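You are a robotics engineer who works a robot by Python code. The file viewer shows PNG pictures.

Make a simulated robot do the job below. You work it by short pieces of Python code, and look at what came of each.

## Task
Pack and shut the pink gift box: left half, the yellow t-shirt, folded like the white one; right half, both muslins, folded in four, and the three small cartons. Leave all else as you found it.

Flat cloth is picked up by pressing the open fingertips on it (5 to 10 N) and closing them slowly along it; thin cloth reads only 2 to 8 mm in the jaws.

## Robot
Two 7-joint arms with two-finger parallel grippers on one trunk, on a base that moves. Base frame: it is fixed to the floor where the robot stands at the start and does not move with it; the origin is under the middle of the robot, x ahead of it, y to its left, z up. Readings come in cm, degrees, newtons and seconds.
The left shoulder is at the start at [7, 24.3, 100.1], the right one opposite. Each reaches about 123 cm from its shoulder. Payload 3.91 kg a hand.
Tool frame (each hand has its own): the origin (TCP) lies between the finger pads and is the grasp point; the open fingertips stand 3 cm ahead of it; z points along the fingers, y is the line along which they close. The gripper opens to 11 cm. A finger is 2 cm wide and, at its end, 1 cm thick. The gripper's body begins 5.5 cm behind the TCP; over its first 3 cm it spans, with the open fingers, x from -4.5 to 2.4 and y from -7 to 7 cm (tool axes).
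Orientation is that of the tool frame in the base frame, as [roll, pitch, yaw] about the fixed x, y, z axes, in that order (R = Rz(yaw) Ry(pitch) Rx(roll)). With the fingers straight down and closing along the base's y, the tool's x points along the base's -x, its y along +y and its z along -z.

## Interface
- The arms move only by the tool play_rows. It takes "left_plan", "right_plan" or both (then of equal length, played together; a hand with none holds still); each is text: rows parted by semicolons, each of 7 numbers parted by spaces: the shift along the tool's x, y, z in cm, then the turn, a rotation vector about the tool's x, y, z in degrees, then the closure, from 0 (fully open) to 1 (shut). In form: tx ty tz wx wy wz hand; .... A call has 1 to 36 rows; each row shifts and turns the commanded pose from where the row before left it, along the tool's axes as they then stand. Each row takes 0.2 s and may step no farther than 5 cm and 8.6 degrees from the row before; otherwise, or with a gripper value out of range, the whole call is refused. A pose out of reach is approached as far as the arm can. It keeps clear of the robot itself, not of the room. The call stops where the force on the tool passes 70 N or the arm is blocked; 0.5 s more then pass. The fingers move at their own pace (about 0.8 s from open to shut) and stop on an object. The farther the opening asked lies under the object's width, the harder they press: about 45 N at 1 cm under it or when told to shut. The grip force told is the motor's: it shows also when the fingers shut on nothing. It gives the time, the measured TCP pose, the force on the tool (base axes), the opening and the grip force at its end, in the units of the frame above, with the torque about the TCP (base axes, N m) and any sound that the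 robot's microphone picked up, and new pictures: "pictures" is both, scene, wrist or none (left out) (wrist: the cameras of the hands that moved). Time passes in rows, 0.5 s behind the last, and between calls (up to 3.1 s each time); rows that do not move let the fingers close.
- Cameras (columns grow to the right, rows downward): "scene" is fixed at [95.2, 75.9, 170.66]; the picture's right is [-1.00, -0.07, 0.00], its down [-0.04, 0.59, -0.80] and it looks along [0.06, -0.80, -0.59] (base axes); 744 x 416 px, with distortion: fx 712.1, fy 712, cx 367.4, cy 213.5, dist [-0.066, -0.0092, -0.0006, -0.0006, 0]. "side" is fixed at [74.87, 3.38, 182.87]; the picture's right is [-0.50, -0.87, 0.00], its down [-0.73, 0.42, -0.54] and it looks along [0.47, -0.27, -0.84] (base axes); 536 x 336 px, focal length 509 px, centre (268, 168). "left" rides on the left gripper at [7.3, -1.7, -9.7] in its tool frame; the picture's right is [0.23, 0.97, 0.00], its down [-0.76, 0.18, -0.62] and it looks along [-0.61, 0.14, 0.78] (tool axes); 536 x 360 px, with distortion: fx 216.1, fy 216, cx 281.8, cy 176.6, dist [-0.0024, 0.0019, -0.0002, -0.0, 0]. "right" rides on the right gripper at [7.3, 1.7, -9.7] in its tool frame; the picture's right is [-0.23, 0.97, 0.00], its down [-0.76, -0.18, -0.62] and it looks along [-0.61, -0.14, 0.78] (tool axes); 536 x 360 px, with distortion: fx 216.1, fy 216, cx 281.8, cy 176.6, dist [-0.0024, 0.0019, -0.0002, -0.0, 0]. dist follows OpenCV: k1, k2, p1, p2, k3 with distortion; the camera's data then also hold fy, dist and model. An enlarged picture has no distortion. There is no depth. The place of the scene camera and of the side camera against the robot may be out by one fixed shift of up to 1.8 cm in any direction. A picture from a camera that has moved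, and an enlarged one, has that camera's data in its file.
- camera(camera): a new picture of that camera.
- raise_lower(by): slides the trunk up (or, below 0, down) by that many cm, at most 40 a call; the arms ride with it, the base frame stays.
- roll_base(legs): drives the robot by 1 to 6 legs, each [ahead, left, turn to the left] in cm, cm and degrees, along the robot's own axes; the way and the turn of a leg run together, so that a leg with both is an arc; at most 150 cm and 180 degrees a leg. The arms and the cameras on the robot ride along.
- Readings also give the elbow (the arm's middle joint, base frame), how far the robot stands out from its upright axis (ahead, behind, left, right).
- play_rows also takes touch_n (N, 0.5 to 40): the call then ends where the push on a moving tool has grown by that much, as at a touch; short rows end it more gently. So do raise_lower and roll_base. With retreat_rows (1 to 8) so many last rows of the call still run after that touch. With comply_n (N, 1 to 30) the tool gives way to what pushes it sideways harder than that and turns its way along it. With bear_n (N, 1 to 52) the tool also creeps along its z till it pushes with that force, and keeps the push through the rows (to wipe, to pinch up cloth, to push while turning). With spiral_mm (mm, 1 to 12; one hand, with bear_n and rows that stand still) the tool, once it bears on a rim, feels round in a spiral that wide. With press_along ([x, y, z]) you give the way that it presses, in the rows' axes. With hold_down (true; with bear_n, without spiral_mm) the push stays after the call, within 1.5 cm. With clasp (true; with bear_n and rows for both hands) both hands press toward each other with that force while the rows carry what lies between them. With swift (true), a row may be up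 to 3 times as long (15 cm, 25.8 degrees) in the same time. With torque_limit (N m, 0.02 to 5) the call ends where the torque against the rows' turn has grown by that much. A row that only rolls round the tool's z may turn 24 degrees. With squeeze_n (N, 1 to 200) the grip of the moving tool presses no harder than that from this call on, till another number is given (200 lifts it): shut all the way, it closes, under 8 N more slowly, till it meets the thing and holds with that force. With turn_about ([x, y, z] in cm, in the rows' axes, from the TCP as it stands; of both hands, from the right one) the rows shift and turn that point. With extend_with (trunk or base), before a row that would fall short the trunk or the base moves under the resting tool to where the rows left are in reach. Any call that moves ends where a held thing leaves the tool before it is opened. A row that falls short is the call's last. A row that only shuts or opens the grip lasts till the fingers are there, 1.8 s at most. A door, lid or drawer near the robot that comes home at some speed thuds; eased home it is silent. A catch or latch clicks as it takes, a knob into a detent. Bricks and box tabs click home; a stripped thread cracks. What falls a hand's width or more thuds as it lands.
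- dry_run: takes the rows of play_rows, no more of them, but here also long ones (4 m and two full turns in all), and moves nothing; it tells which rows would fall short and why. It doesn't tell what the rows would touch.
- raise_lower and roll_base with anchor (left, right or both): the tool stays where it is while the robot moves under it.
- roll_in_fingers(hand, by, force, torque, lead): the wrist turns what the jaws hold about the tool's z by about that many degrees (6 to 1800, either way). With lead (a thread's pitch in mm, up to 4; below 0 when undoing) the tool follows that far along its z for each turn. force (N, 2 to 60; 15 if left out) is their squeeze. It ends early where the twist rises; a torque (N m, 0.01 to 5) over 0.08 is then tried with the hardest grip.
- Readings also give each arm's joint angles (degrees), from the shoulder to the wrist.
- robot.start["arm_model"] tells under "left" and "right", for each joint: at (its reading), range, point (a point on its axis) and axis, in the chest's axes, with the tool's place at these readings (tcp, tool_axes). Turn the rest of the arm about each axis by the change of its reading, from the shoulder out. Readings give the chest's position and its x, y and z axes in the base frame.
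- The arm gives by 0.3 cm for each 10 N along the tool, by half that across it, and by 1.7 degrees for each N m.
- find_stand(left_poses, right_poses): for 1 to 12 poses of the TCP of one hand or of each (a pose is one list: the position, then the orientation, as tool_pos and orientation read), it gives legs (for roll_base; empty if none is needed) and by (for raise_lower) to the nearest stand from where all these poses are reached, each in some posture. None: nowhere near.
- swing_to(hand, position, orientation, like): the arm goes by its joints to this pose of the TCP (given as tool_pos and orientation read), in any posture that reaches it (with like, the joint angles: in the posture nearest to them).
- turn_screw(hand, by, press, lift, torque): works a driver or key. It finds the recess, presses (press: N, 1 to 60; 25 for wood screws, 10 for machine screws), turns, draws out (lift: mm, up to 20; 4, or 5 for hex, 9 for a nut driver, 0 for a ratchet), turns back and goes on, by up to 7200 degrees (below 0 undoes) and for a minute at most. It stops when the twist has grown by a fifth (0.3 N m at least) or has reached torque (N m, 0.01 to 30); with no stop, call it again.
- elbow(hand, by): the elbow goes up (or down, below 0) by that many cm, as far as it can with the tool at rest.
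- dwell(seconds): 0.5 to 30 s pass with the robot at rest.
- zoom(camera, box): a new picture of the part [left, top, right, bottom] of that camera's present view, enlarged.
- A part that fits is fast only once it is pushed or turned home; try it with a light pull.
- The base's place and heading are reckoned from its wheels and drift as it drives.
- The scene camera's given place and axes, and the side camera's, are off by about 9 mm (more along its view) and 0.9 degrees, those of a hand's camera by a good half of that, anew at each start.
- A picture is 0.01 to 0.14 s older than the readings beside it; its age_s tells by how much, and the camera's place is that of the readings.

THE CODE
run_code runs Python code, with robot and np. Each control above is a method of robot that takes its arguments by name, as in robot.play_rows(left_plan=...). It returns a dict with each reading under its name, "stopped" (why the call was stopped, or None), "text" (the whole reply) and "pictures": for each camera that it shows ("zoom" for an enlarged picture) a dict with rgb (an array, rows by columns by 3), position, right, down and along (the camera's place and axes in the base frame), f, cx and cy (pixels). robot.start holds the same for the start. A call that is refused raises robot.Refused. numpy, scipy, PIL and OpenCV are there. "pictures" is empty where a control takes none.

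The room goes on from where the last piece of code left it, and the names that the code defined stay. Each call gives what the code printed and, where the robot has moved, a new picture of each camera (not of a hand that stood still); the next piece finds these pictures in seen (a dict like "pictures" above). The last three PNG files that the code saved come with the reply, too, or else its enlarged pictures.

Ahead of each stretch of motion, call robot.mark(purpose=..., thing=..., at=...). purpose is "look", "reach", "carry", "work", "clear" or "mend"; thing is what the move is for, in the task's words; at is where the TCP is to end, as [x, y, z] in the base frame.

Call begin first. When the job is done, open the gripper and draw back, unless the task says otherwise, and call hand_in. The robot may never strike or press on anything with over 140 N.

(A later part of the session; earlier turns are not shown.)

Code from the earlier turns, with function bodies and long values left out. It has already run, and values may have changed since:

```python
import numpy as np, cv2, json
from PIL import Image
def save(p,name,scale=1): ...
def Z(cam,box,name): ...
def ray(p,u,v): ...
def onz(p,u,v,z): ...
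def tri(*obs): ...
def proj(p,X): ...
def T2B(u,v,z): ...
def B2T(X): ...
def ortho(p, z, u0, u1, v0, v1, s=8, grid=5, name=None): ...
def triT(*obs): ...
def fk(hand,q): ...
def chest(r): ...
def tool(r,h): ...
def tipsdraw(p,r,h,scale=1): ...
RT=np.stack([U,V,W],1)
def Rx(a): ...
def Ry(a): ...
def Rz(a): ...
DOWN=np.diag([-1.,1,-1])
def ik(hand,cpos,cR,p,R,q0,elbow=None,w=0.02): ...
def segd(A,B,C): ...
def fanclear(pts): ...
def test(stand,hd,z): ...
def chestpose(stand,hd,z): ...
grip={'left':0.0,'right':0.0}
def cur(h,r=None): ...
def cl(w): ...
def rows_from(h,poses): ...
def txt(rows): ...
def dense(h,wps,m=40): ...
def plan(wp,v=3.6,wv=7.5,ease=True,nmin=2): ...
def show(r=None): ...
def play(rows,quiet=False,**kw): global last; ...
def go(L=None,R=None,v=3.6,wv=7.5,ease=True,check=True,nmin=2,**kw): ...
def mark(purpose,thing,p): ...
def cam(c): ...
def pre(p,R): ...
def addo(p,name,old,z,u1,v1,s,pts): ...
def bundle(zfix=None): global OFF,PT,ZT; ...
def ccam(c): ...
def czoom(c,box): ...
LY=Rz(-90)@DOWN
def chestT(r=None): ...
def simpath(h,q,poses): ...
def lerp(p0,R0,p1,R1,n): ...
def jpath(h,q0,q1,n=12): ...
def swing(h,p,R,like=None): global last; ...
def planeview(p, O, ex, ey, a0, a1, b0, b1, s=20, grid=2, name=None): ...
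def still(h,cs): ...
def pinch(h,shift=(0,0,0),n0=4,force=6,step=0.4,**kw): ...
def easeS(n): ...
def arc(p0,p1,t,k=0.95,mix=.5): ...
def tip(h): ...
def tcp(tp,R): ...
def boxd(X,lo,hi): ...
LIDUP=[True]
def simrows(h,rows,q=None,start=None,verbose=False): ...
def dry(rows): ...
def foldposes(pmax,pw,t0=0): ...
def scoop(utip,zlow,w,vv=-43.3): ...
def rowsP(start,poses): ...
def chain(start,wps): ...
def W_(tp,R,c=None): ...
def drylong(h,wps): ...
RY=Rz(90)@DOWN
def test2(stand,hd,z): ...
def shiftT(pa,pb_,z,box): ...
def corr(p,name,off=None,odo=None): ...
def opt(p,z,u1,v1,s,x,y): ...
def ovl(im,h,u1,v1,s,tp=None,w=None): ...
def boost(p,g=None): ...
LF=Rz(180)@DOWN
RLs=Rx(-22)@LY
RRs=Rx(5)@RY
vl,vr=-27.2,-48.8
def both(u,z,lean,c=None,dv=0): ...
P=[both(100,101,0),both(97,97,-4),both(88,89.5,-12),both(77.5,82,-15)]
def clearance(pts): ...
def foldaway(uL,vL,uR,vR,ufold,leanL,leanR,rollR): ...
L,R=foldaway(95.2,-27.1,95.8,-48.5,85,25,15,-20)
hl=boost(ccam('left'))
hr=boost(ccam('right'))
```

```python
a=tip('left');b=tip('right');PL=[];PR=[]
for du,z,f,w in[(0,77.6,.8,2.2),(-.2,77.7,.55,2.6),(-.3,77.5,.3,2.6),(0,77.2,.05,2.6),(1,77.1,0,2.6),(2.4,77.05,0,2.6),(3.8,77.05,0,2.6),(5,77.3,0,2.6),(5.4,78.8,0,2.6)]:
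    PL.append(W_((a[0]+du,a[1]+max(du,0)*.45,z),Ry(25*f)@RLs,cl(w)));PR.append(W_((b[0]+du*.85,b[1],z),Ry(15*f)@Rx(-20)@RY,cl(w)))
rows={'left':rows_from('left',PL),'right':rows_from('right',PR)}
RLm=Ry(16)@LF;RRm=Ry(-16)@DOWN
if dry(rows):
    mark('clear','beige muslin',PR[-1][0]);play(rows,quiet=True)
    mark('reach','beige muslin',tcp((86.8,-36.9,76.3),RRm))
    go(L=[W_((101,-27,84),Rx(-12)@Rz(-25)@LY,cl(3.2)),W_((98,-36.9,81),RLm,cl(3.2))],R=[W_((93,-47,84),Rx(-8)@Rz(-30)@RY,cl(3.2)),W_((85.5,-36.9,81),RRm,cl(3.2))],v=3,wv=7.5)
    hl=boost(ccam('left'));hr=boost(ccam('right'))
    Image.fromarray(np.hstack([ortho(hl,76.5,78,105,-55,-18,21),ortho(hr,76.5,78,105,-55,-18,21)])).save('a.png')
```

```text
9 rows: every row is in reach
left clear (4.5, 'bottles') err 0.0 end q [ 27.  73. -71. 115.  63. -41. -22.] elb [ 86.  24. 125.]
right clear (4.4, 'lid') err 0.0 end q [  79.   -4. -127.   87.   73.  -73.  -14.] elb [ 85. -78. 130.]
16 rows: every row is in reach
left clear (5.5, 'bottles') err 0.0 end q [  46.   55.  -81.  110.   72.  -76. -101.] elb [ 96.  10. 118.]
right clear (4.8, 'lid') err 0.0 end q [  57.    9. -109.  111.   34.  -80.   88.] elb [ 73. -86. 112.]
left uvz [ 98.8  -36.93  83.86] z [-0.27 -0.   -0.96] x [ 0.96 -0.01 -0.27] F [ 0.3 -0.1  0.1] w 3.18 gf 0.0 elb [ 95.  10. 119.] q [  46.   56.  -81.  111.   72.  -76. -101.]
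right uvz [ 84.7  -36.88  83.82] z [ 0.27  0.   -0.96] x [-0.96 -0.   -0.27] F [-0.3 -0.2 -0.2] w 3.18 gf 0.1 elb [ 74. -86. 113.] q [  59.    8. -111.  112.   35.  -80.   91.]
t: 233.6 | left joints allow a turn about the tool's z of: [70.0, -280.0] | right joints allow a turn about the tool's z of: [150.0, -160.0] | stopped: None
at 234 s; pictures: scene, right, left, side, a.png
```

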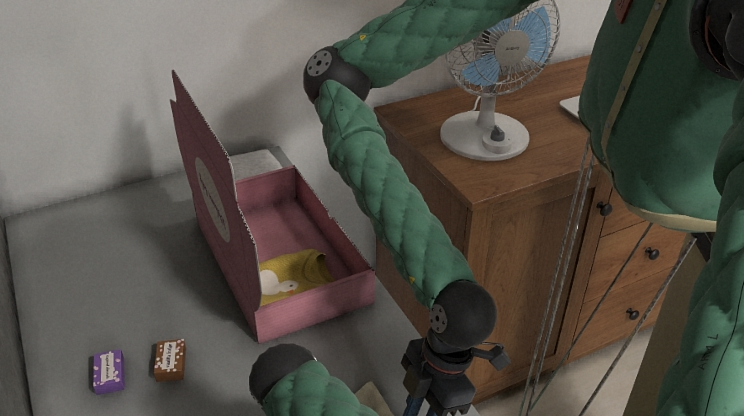

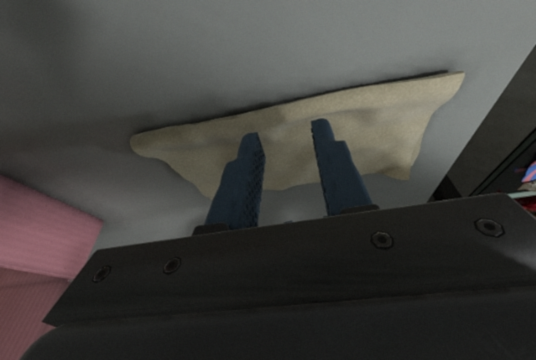

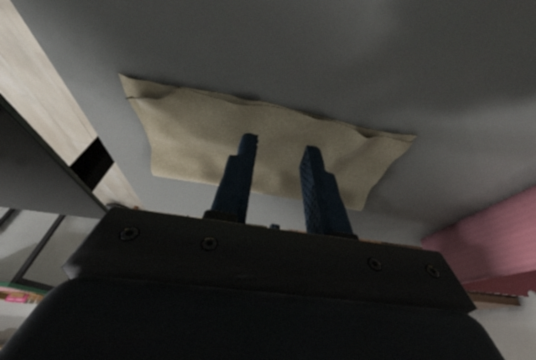

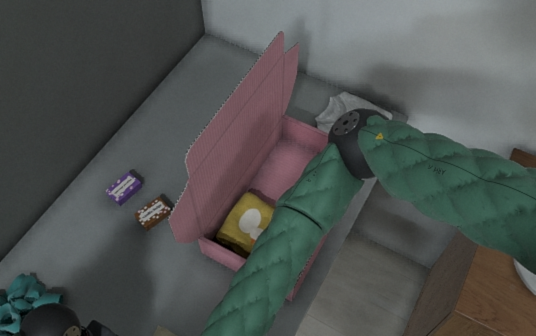

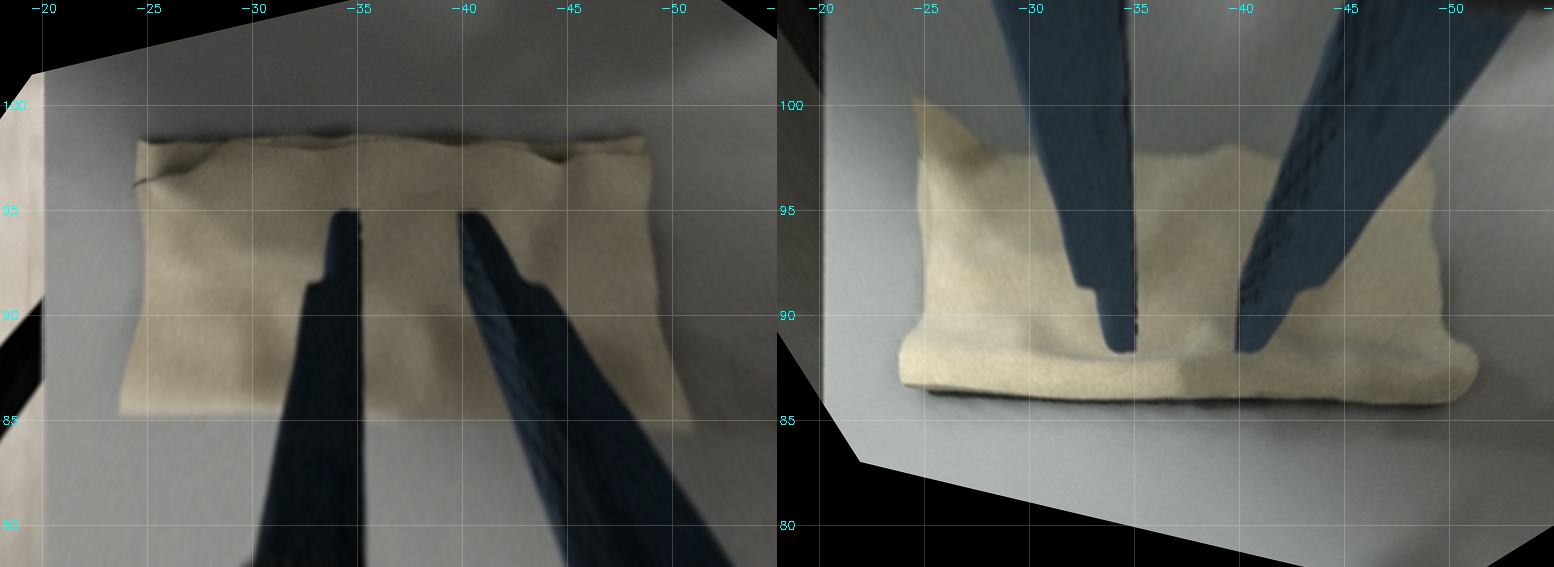

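```python
def pinch2(shift=(0,0,0),n0=4,force=7,step=0.4):
    rows={}
    for h in('left','right'):
        p,R=cur(h);w0=11*(1-grip[h]);ws=list(np.arange(w0-step,0.65,-step))+[0]
        poses=[(p,R,grip[h])]*n0+[(p+np.array(shift)*(w0-max(w,.4))/(w0-.4),R,cl(w)) for w in ws];poses+=[poses[-1]]*2
        rows[h]=rows_from(h,poses)
    return play(rows,bear_n=force)
mark('reach','beige muslin',tcp((87.3,-37.2,76.5),RRm))
go(L=[W_((96.7,-36.7,77.0),RLm,cl(3.4))],R=[W_((87.3,-36.95,77.0),RRm,cl(3.4))],v=1.5)
pinch2((0,-.4,0))
hl=boost(ccam('left'));hr=boost(ccam('right'));save(hl,'a.png',1.6);save(hr,'b.png',1.6)
```

```text
5 rows: every row is in reach
left clear (6.4, 'bottles') err 0.0 end q [  44.   54.  -83.  108.   70.  -73. -101.] elb [ 95.   9. 117.]
right clear (15.8, 'lid') err 0.0 end q [  57.    8. -112.  106.   34.  -76.   88.] elb [ 74. -84. 112.]
left uvz [ 97.56 -36.58  79.89] z [-0.27  0.   -0.96] x [ 0.96  0.   -0.27] F [ 0.5 -0.2  0.2] w 3.48 gf 0.0 elb [ 94.   9. 117.] q [  43.   54.  -82.  109.   70.  -73. -101.]
right uvz [ 86.44 -36.98  79.87] z [ 0.28 -0.01 -0.96] x [-0.96 -0.   -0.28] F [-0.2  0.1  0. ] w 3.18 gf 0.0 elb [ 73. -85. 112.] q [  57.    8. -112.  106.   33.  -77.   89.]
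t: 235.3 | left joints allow a turn about the tool's z of: [70.0, -280.0] | right joints allow a turn about the tool's z of: [150.0, -300.0] | stopped: None
left uvz [ 97.37 -37.05  79.33] z [-0.28  0.   -0.96] x [ 0.96  0.01 -0.28] F [-0.6  0.2  7.6] w 0.18 gf 41.1 elb [ 94.   9. 117.] q [  43.   54.  -82.  108.   70.  -73. -101.]
right uvz [ 86.74 -37.33  79.3 ] z [ 0.27 -0.   -0.96] x [-0.96 -0.   -0.27] F [-0.4  1.5  7.6] w 0.3 gf 20.8 elb [ 73. -85. 112.] q [  57.    8. -112.  106.   34.  -76.   88.]
t: 243.4 | left joints allow a turn about the tool's z of: [70.0, -310.0] | right joints allow a turn about the tool's z of: [150.0, -300.0] | stopped: None
at 243 s; pictures: scene, right, left, side, a.png, b.png
```

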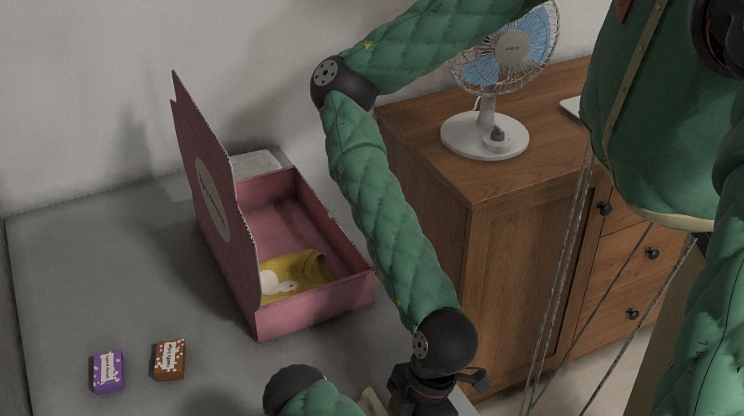

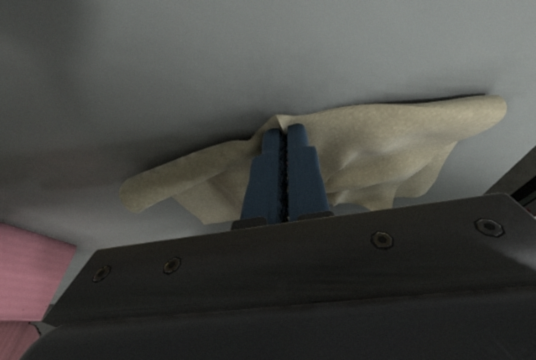

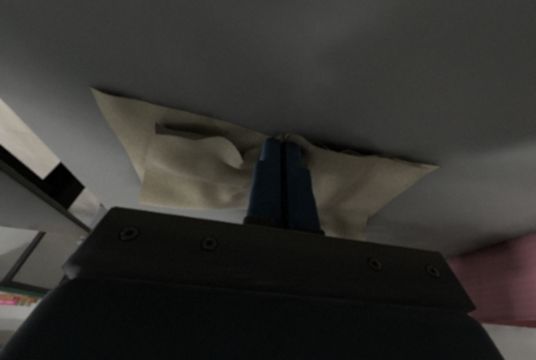

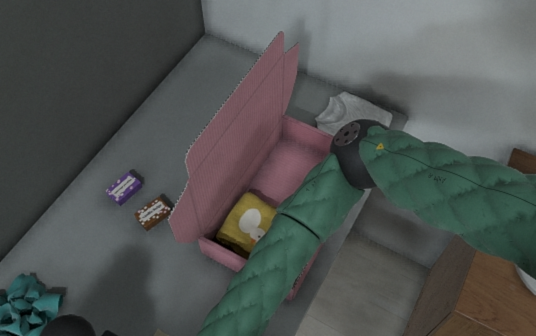

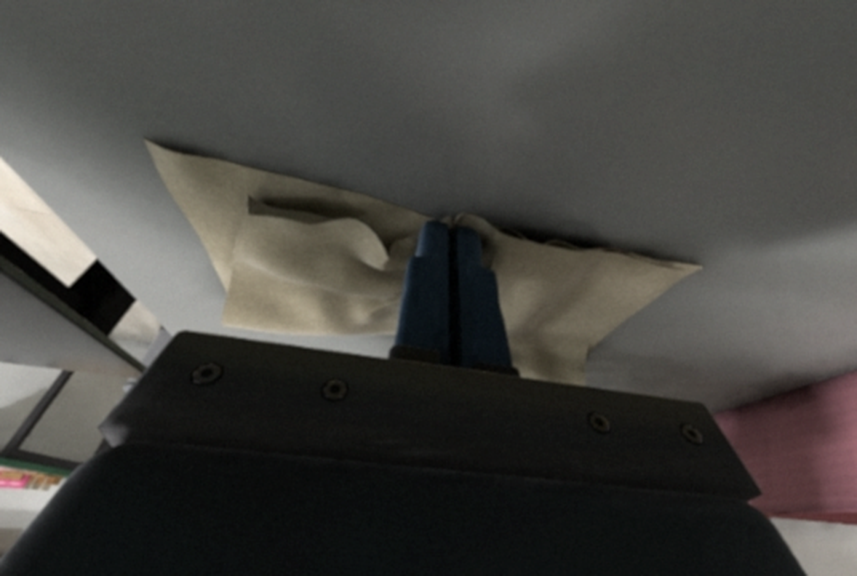

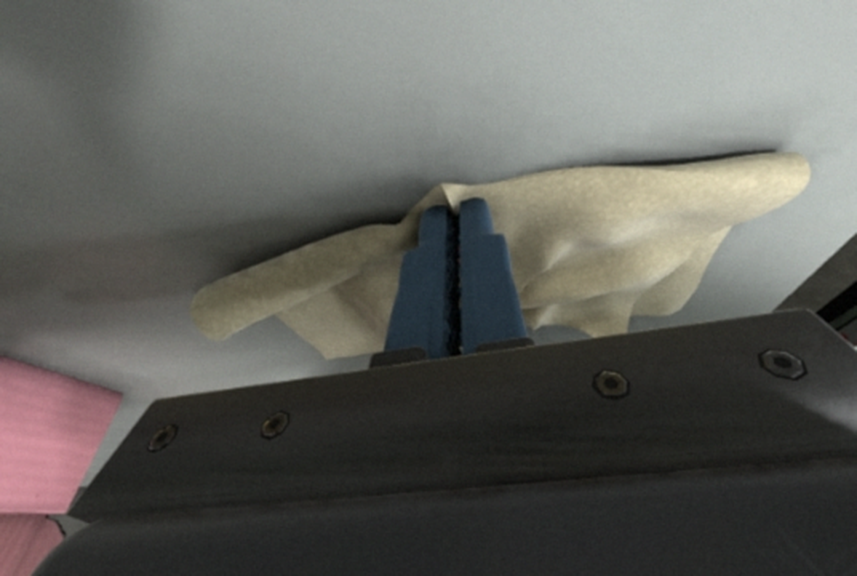

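```python
show()
ps=ccam('side'); save(czoom('side',[180,20,400,200]),'a.png',1)
save(ccam('left'),'b.png',2)
save(ccam('right'),'c.png',2)
```

```text
left uvz [ 97.37 -37.05  79.33] z [-0.28  0.   -0.96] x [ 0.96  0.01 -0.28] F [-0.6  0.2  7.6] w 0.18 gf 41.1 elb [ 94.   9. 117.] q [  43.   54.  -82.  108.   70.  -73. -101.]
right uvz [ 86.74 -37.33  79.3 ] z [ 0.27 -0.   -0.96] x [-0.96 -0.   -0.27] F [-0.4  1.5  7.6] w 0.3 gf 20.8 elb [ 73. -85. 112.] q [  57.    8. -112.  106.   34.  -76.   88.]
t: 243.4 | left joints allow a turn about the tool's z of: [70.0, -310.0] | right joints allow a turn about the tool's z of: [150.0, -300.0] | stopped: None
at 243 s; pictures: a.png, b.png, c.png
```

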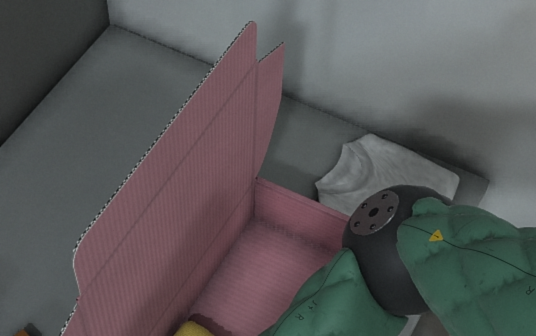

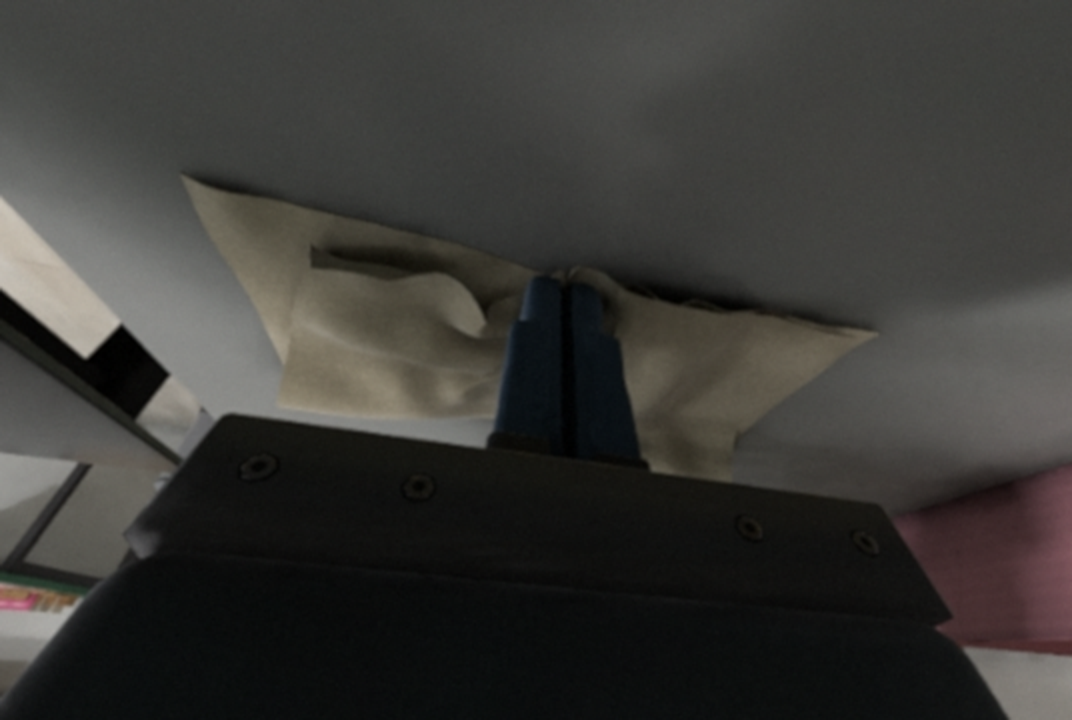

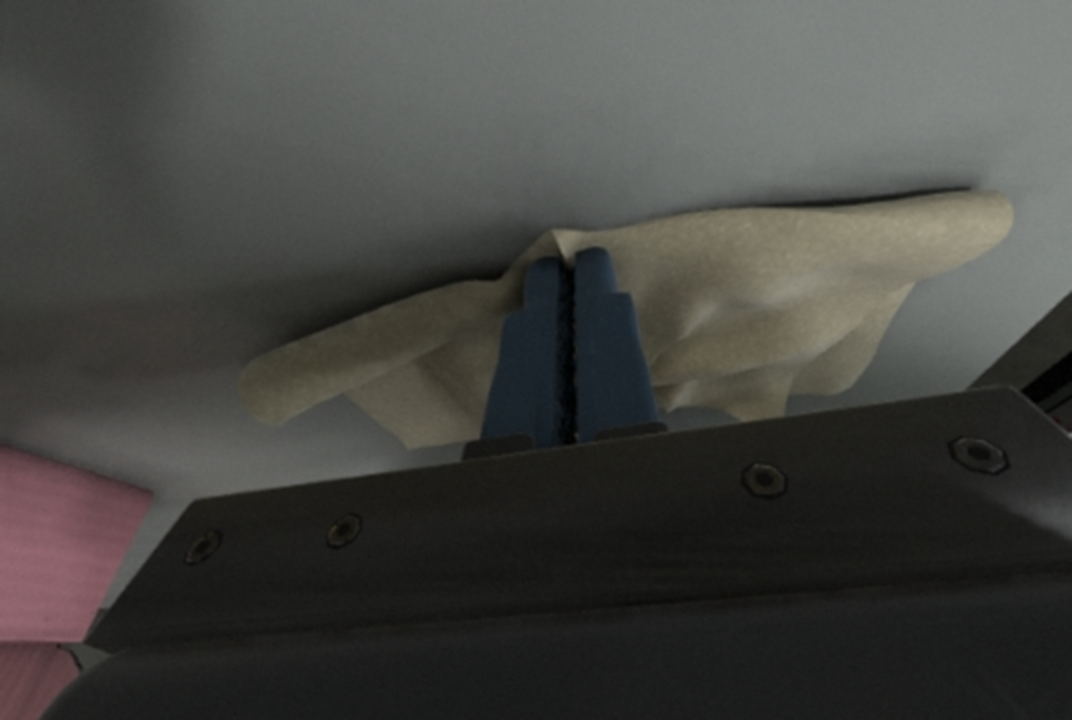

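```python
z=czoom('left',[230,105,340,179]); save(boost(z),'a.png',2)
pl=czoom('left',[70,60,460,250]); ortho(pl,76.4,82,102,-54,-20,28,grid=2,name='b.png')
z=czoom('scene',[250,150,450,262]); save(z,'c.png',1)
print(proj(ccam('scene'),(RT@np.array([97,-37,76.3]))[None]))
```

```text
[[345.98932996 474.60089367]]
at 243 s; pictures: a.png, b.png, c.png
```

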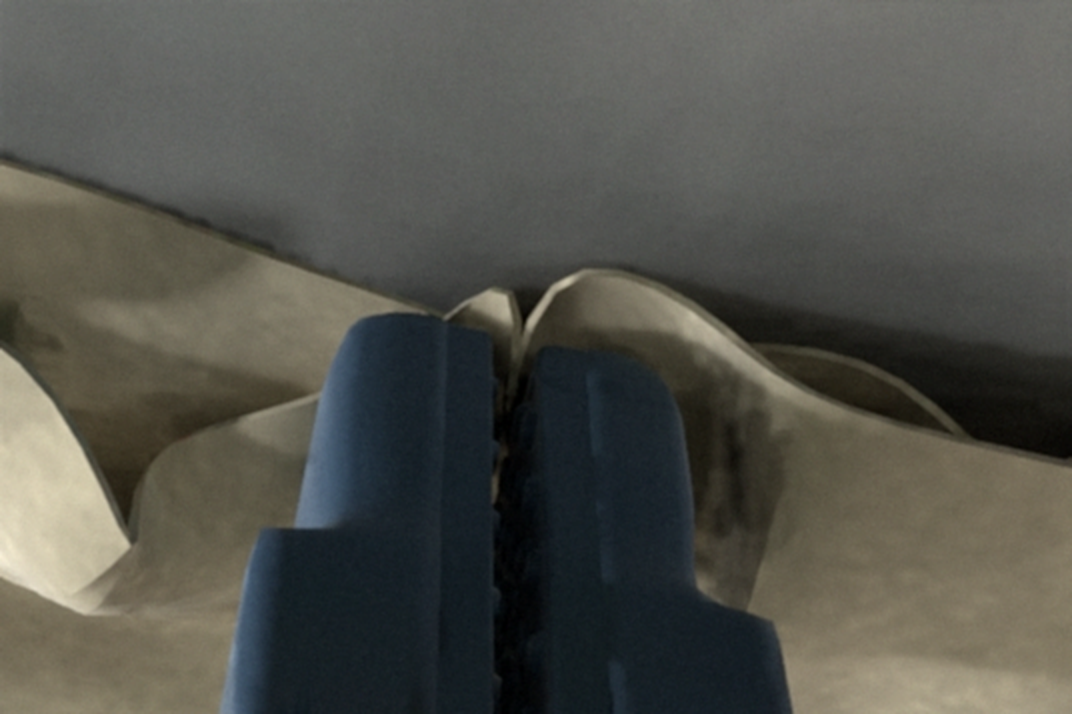

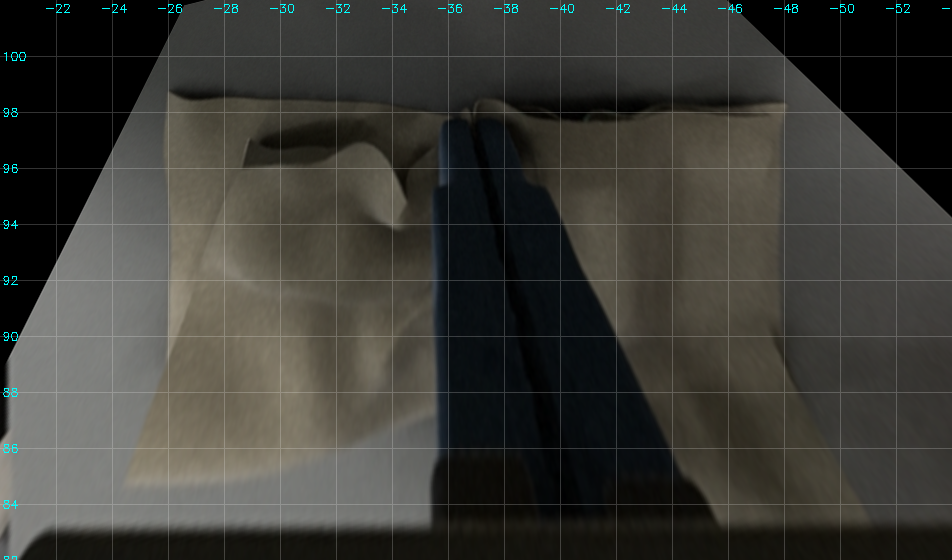

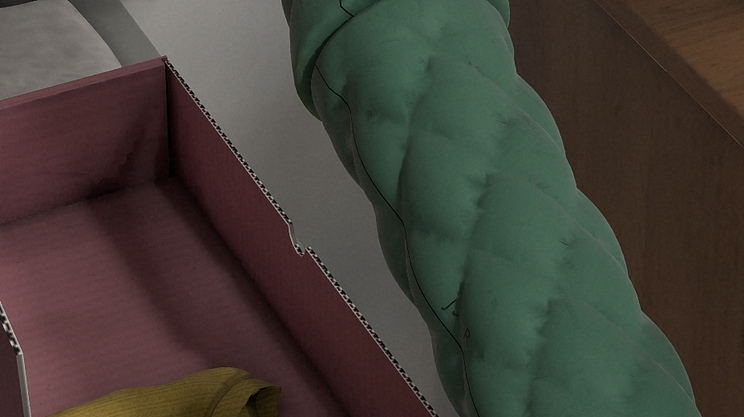

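```python
a=tip('left');b=tip('right');print(a,b)
L=[W_(a+[0,0,6],RLm)];R=[W_(b+[0,0,6],RRm)]
mark('work','beige muslin',L[-1][0])
go(L=L,R=R,v=1.6)
save(ccam('left'),'a.png',2);save(ccam('right'),'b.png',2)
```

```text
[ 96.53204217 -37.05302068  76.45058851] [ 87.56126613 -37.33600228  76.41336361]
6 rows: every row is in reach
left clear (6.5, 'bottles') err 0.0 end q [ 46.  55. -81. 113.  72. -77. -99.] elb [ 95.  10. 119.]
right clear (15.7, 'lid') err 0.0 end q [  60.    9. -110.  111.   37.  -79.   88.] elb [ 75. -86. 114.]
left uvz [ 97.32 -37.03  85.13] z [-0.27 -0.   -0.96] x [ 0.96  0.01 -0.27] F [-0.4  0.  -0.1] w 0.18 gf 41.4 elb [ 95.  10. 119.] q [ 45.  56. -81. 114.  72. -76. -98.]
right uvz [ 86.7  -37.44  85.01] z [ 0.28 -0.   -0.96] x [-0.96 -0.   -0.28] F [ 0.3  0.1 -0.3] w 0.18 gf 16.6 elb [ 74. -86. 114.] q [  60.    8. -110.  111.   36.  -80.   89.]
t: 245.1 | left joints allow a turn about the tool's z of: [70.0, -290.0] | right joints allow a turn about the tool's z of: [150.0, -170.0] | stopped: None
at 245 s; pictures: scene, right, left, side, a.png, b.png
```

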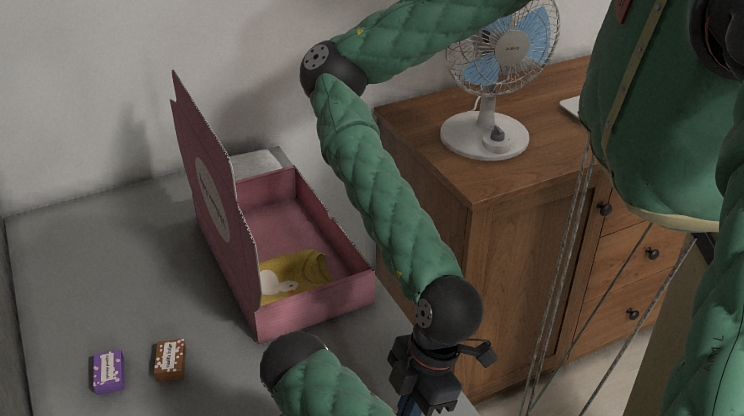

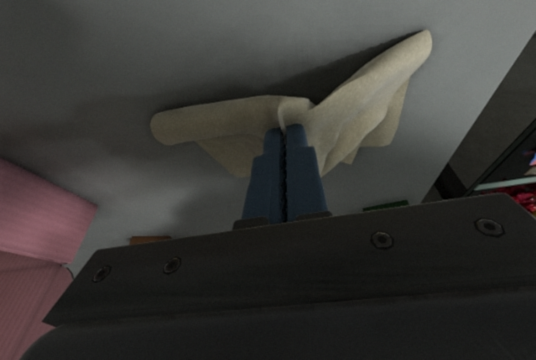

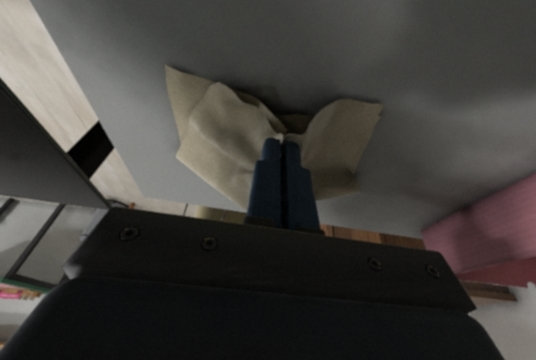

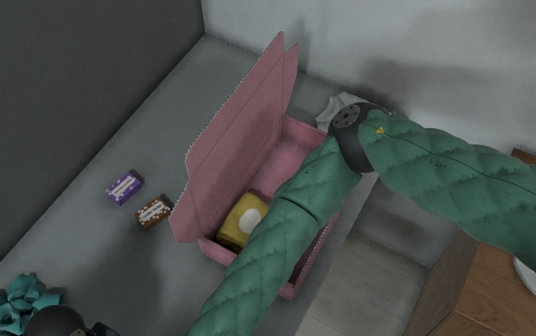

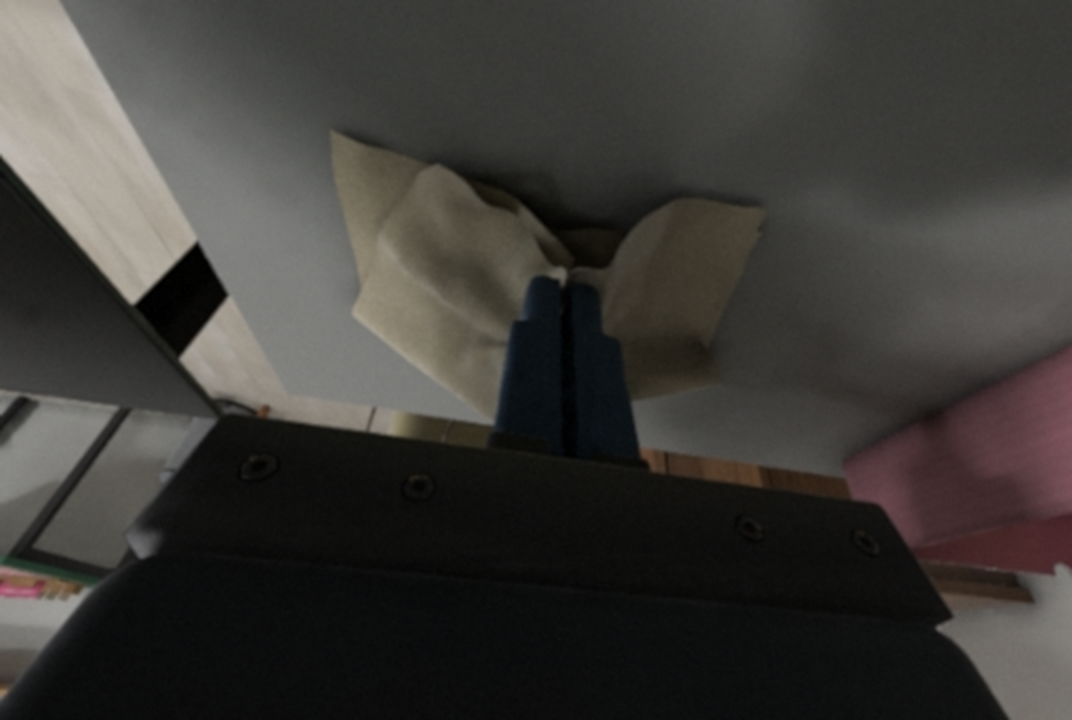

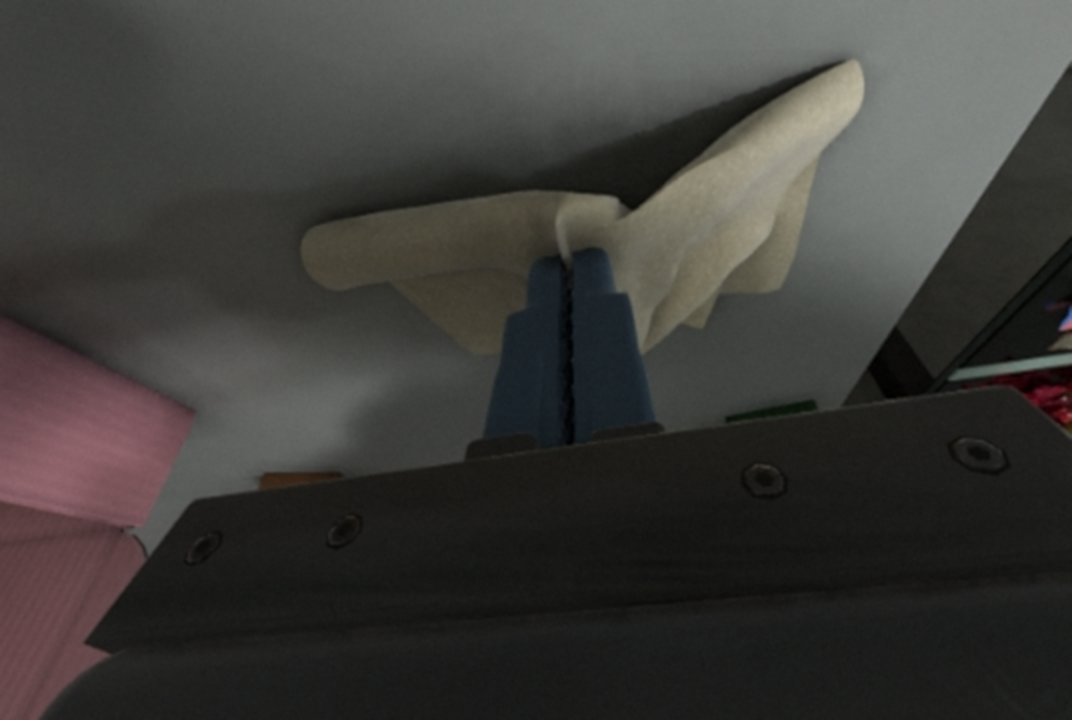

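```python
z=czoom('left',[150,40,400,208]); save(boost(z),'a.png',2)
ortho(z,76.2,82,104,-54,-20,28,grid=2,name='b.png')
z=czoom('right',[130,15,450,230]); save(boost(z),'c.png',2)
```

```text
at 245 s; pictures: a.png, b.png, c.png
```

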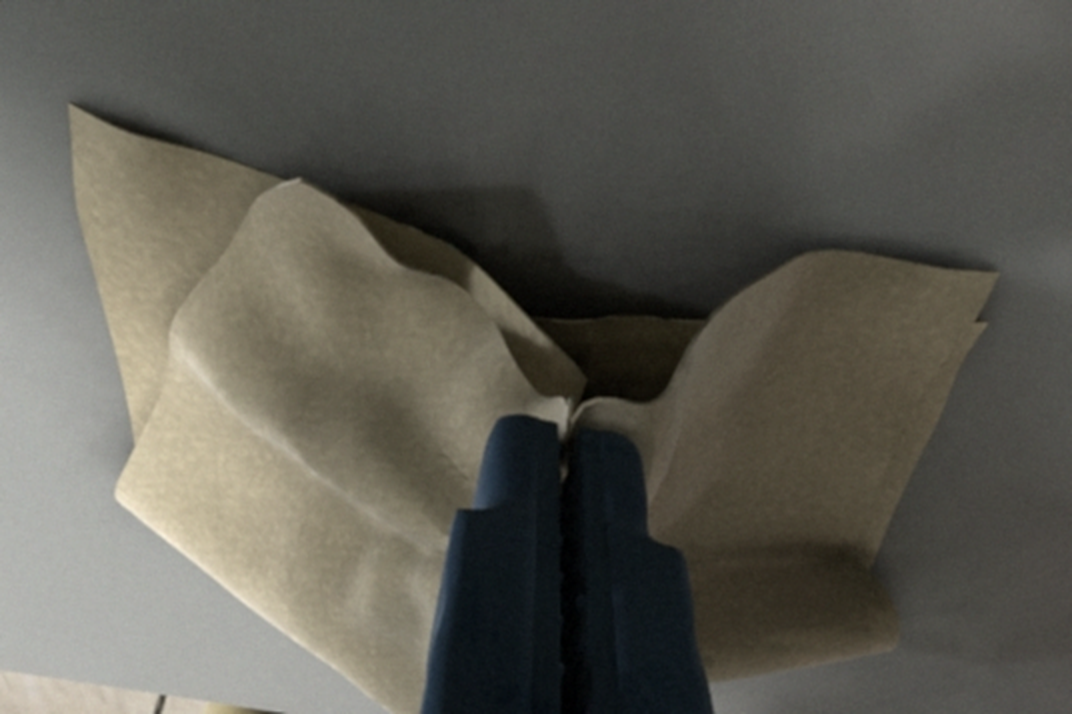

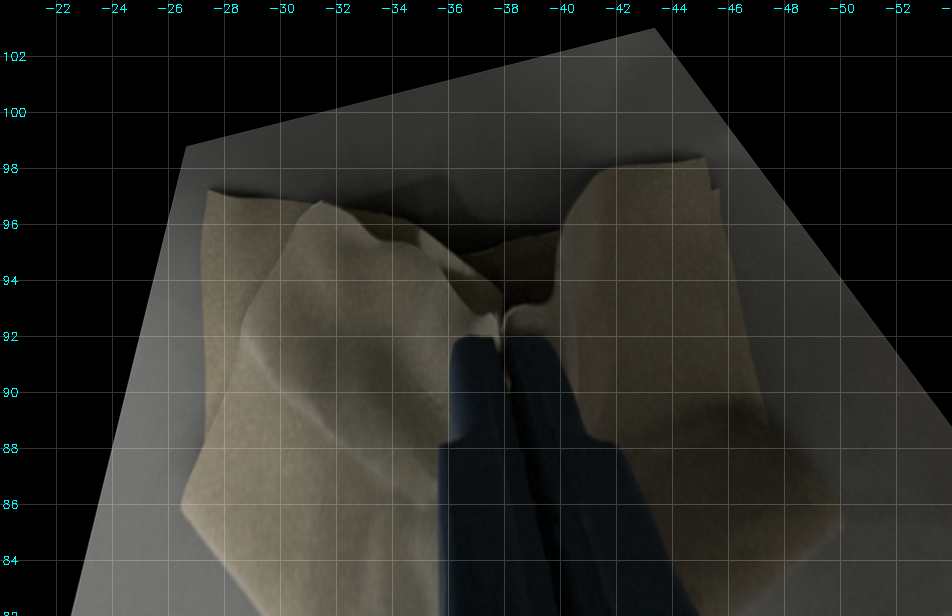

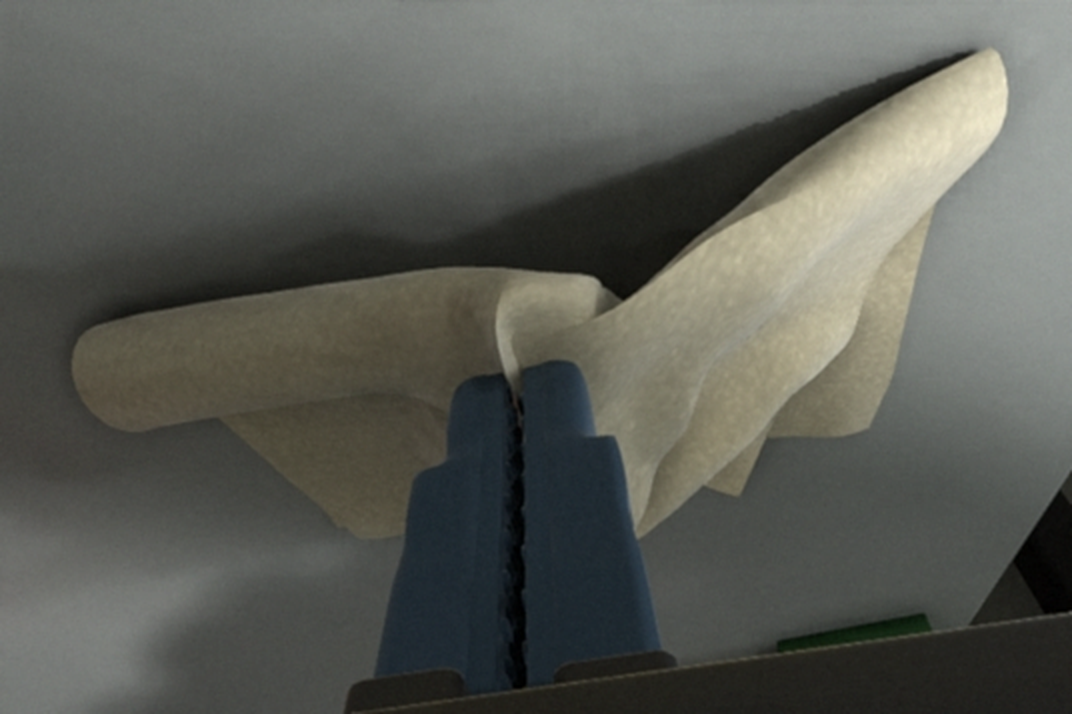

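```python
a=tip('left');b=tip('right')
L=[W_((96.9,-37.0,77.3),RLm)];R=[W_((87.3,-37.35,77.3),RRm)]
mark('mend','beige muslin',L[-1][0])
go(L=L,R=R,v=1.5)
z=czoom('left',[70,40,460,250]); ortho(z,76.4,82,104,-54,-20,28,grid=2,name='a.png')
z=czoom('right',[70,40,530,250]); ortho(z,76.4,80,102,-54,-20,28,grid=2,name='b.png')
```

```text
6 rows: every row is in reach
left clear (6.5, 'bottles') err 0.0 end q [  43.   53.  -82.  108.   70.  -74. -101.] elb [ 95.   9. 116.]
right clear (15.7, 'lid') err 0.0 end q [  57.    8. -112.  106.   34.  -76.   88.] elb [ 73. -85. 112.]
left uvz [ 97.54 -36.97  80.18] z [-0.28  0.   -0.96] x [ 0.96 -0.01 -0.28] F [-4.4 -0.   0.4] w 0.18 gf 41.3 elb [ 94.   9. 117.] q [  43.   54.  -82.  109.   70.  -74. -101.]
right uvz [ 86.59 -37.29  80.16] z [ 0.28  0.   -0.96] x [-0.96 -0.   -0.28] F [ 4.7 -0.3  0.6] w 0.18 gf 16.5 elb [ 73. -85. 112.] q [  57.    8. -112.  107.   34.  -77.   88.]
t: 246.8 | left joints allow a turn about the tool's z of: [70.0, -300.0] | right joints allow a turn about the tool's z of: [150.0, -300.0] | stopped: None
at 247 s; pictures: scene, right, left, side, a.png, b.png
```

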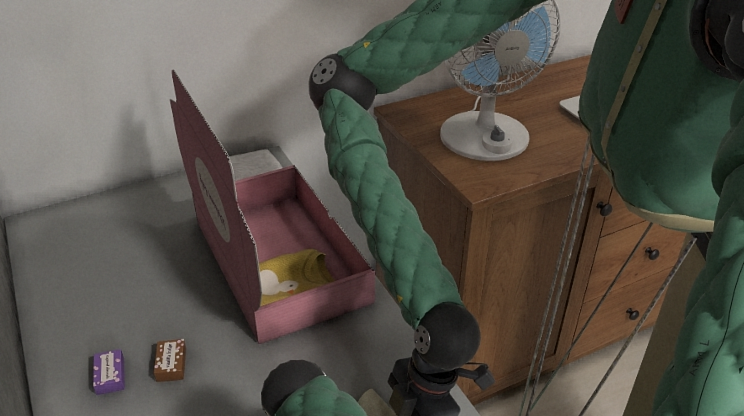

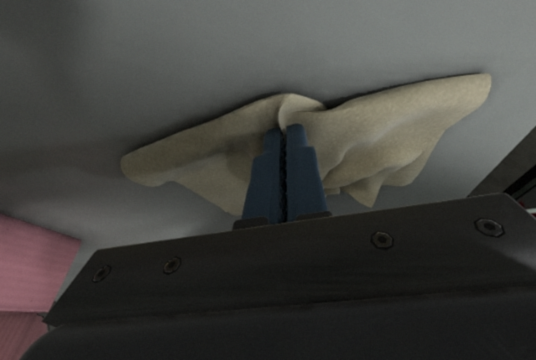

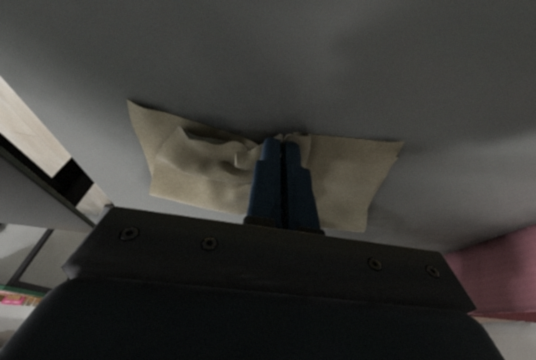

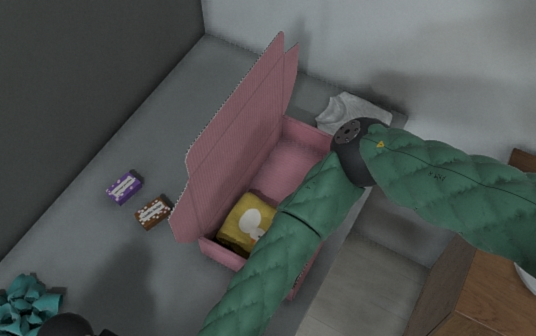

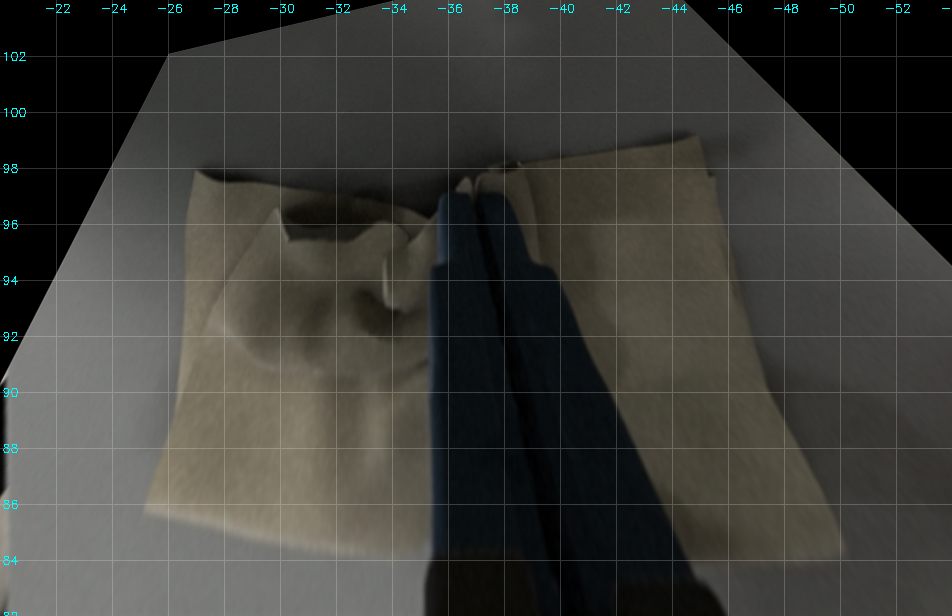

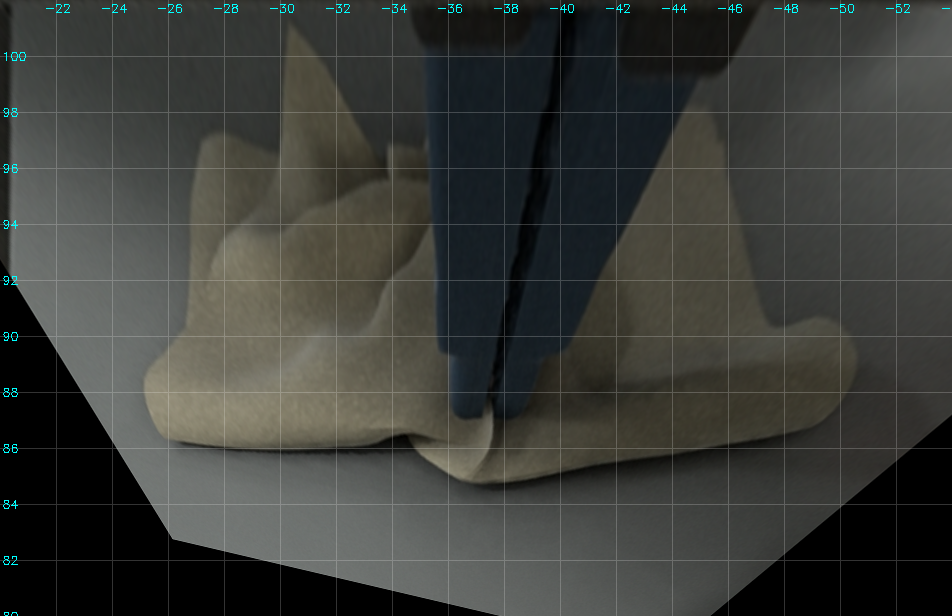

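```python
a=tip('left');b=tip('right')
RL1=Rx(-10)@Ry(14)@LF; RR1=Rx(10)@Ry(-16)@DOWN
mark('mend','beige muslin',tcp((98,-30,84),RL1))
L=[W_(a+[-.1,0,.1],RLm,cl(3.0)),W_(a+[0,0,1.2],RLm,cl(3.0)),W_(a+[.5,1.5,5.5],RLm,cl(3.0)),W_((98,-30,84),RL1,cl(3.0))]
R=[W_(b+[.1,0,.1],RRm,cl(3.0)),W_(b+[0,0,1.2],RRm,cl(3.0)),W_(b+[0,-2,4.5],RRm,cl(3.0)),W_((95,-45,81.5),RR1,cl(3.0))]
rows=plan({'left':L,'right':R},v=2.2)
rows={h:np.vstack([[[0,0,0,0,0,0,cl(3.0)]]*2,r]) for h,r in rows.items()}
assert dry(rows); play(rows)
z=czoom('left',[70,40,460,250]); ortho(z,76.4,82,104,-54,-20,28,grid=2,name='a.png')
z2=czoom('right',[70,40,530,250]); ortho(z2,76.4,82,104,-54,-20,28,grid=2,name='b.png')
```

```text
12 rows: every row is in reach
left clear (6.5, 'bottles') err 0.0 end q [  42.   67.  -78.  116.   75.  -64. -109.] elb [ 91.  19. 124.]
right clear (8.9, 'lid') err 0.0 end q [  62.   18. -106.  106.   43.  -62.   78.] elb [ 71. -93. 117.]
left uvz [ 98.92 -29.53  86.89] z [-0.24 -0.16 -0.96] x [ 0.97 -0.04 -0.23] F [0.3 0.1 0.2] w 2.97 gf 0.0 elb [ 90.  18. 124.] q [  41.   67.  -77.  117.   74.  -64. -109.]
right uvz [ 94.03 -45.58  84.39] z [ 0.27  0.16 -0.95] x [-0.96  0.05 -0.27] F [-0.1  0.1 -0.1] w 3.0 gf 0.1 elb [ 71. -94. 116.] q [  62.   18. -106.  107.   42.  -63.   78.]
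t: 251.1 | left joints allow a turn about the tool's z of: [60.0, -280.0] | right joints allow a turn about the tool's z of: [160.0, -300.0] | stopped: None
at 251 s; pictures: scene, right, left, side, a.png, b.png
```

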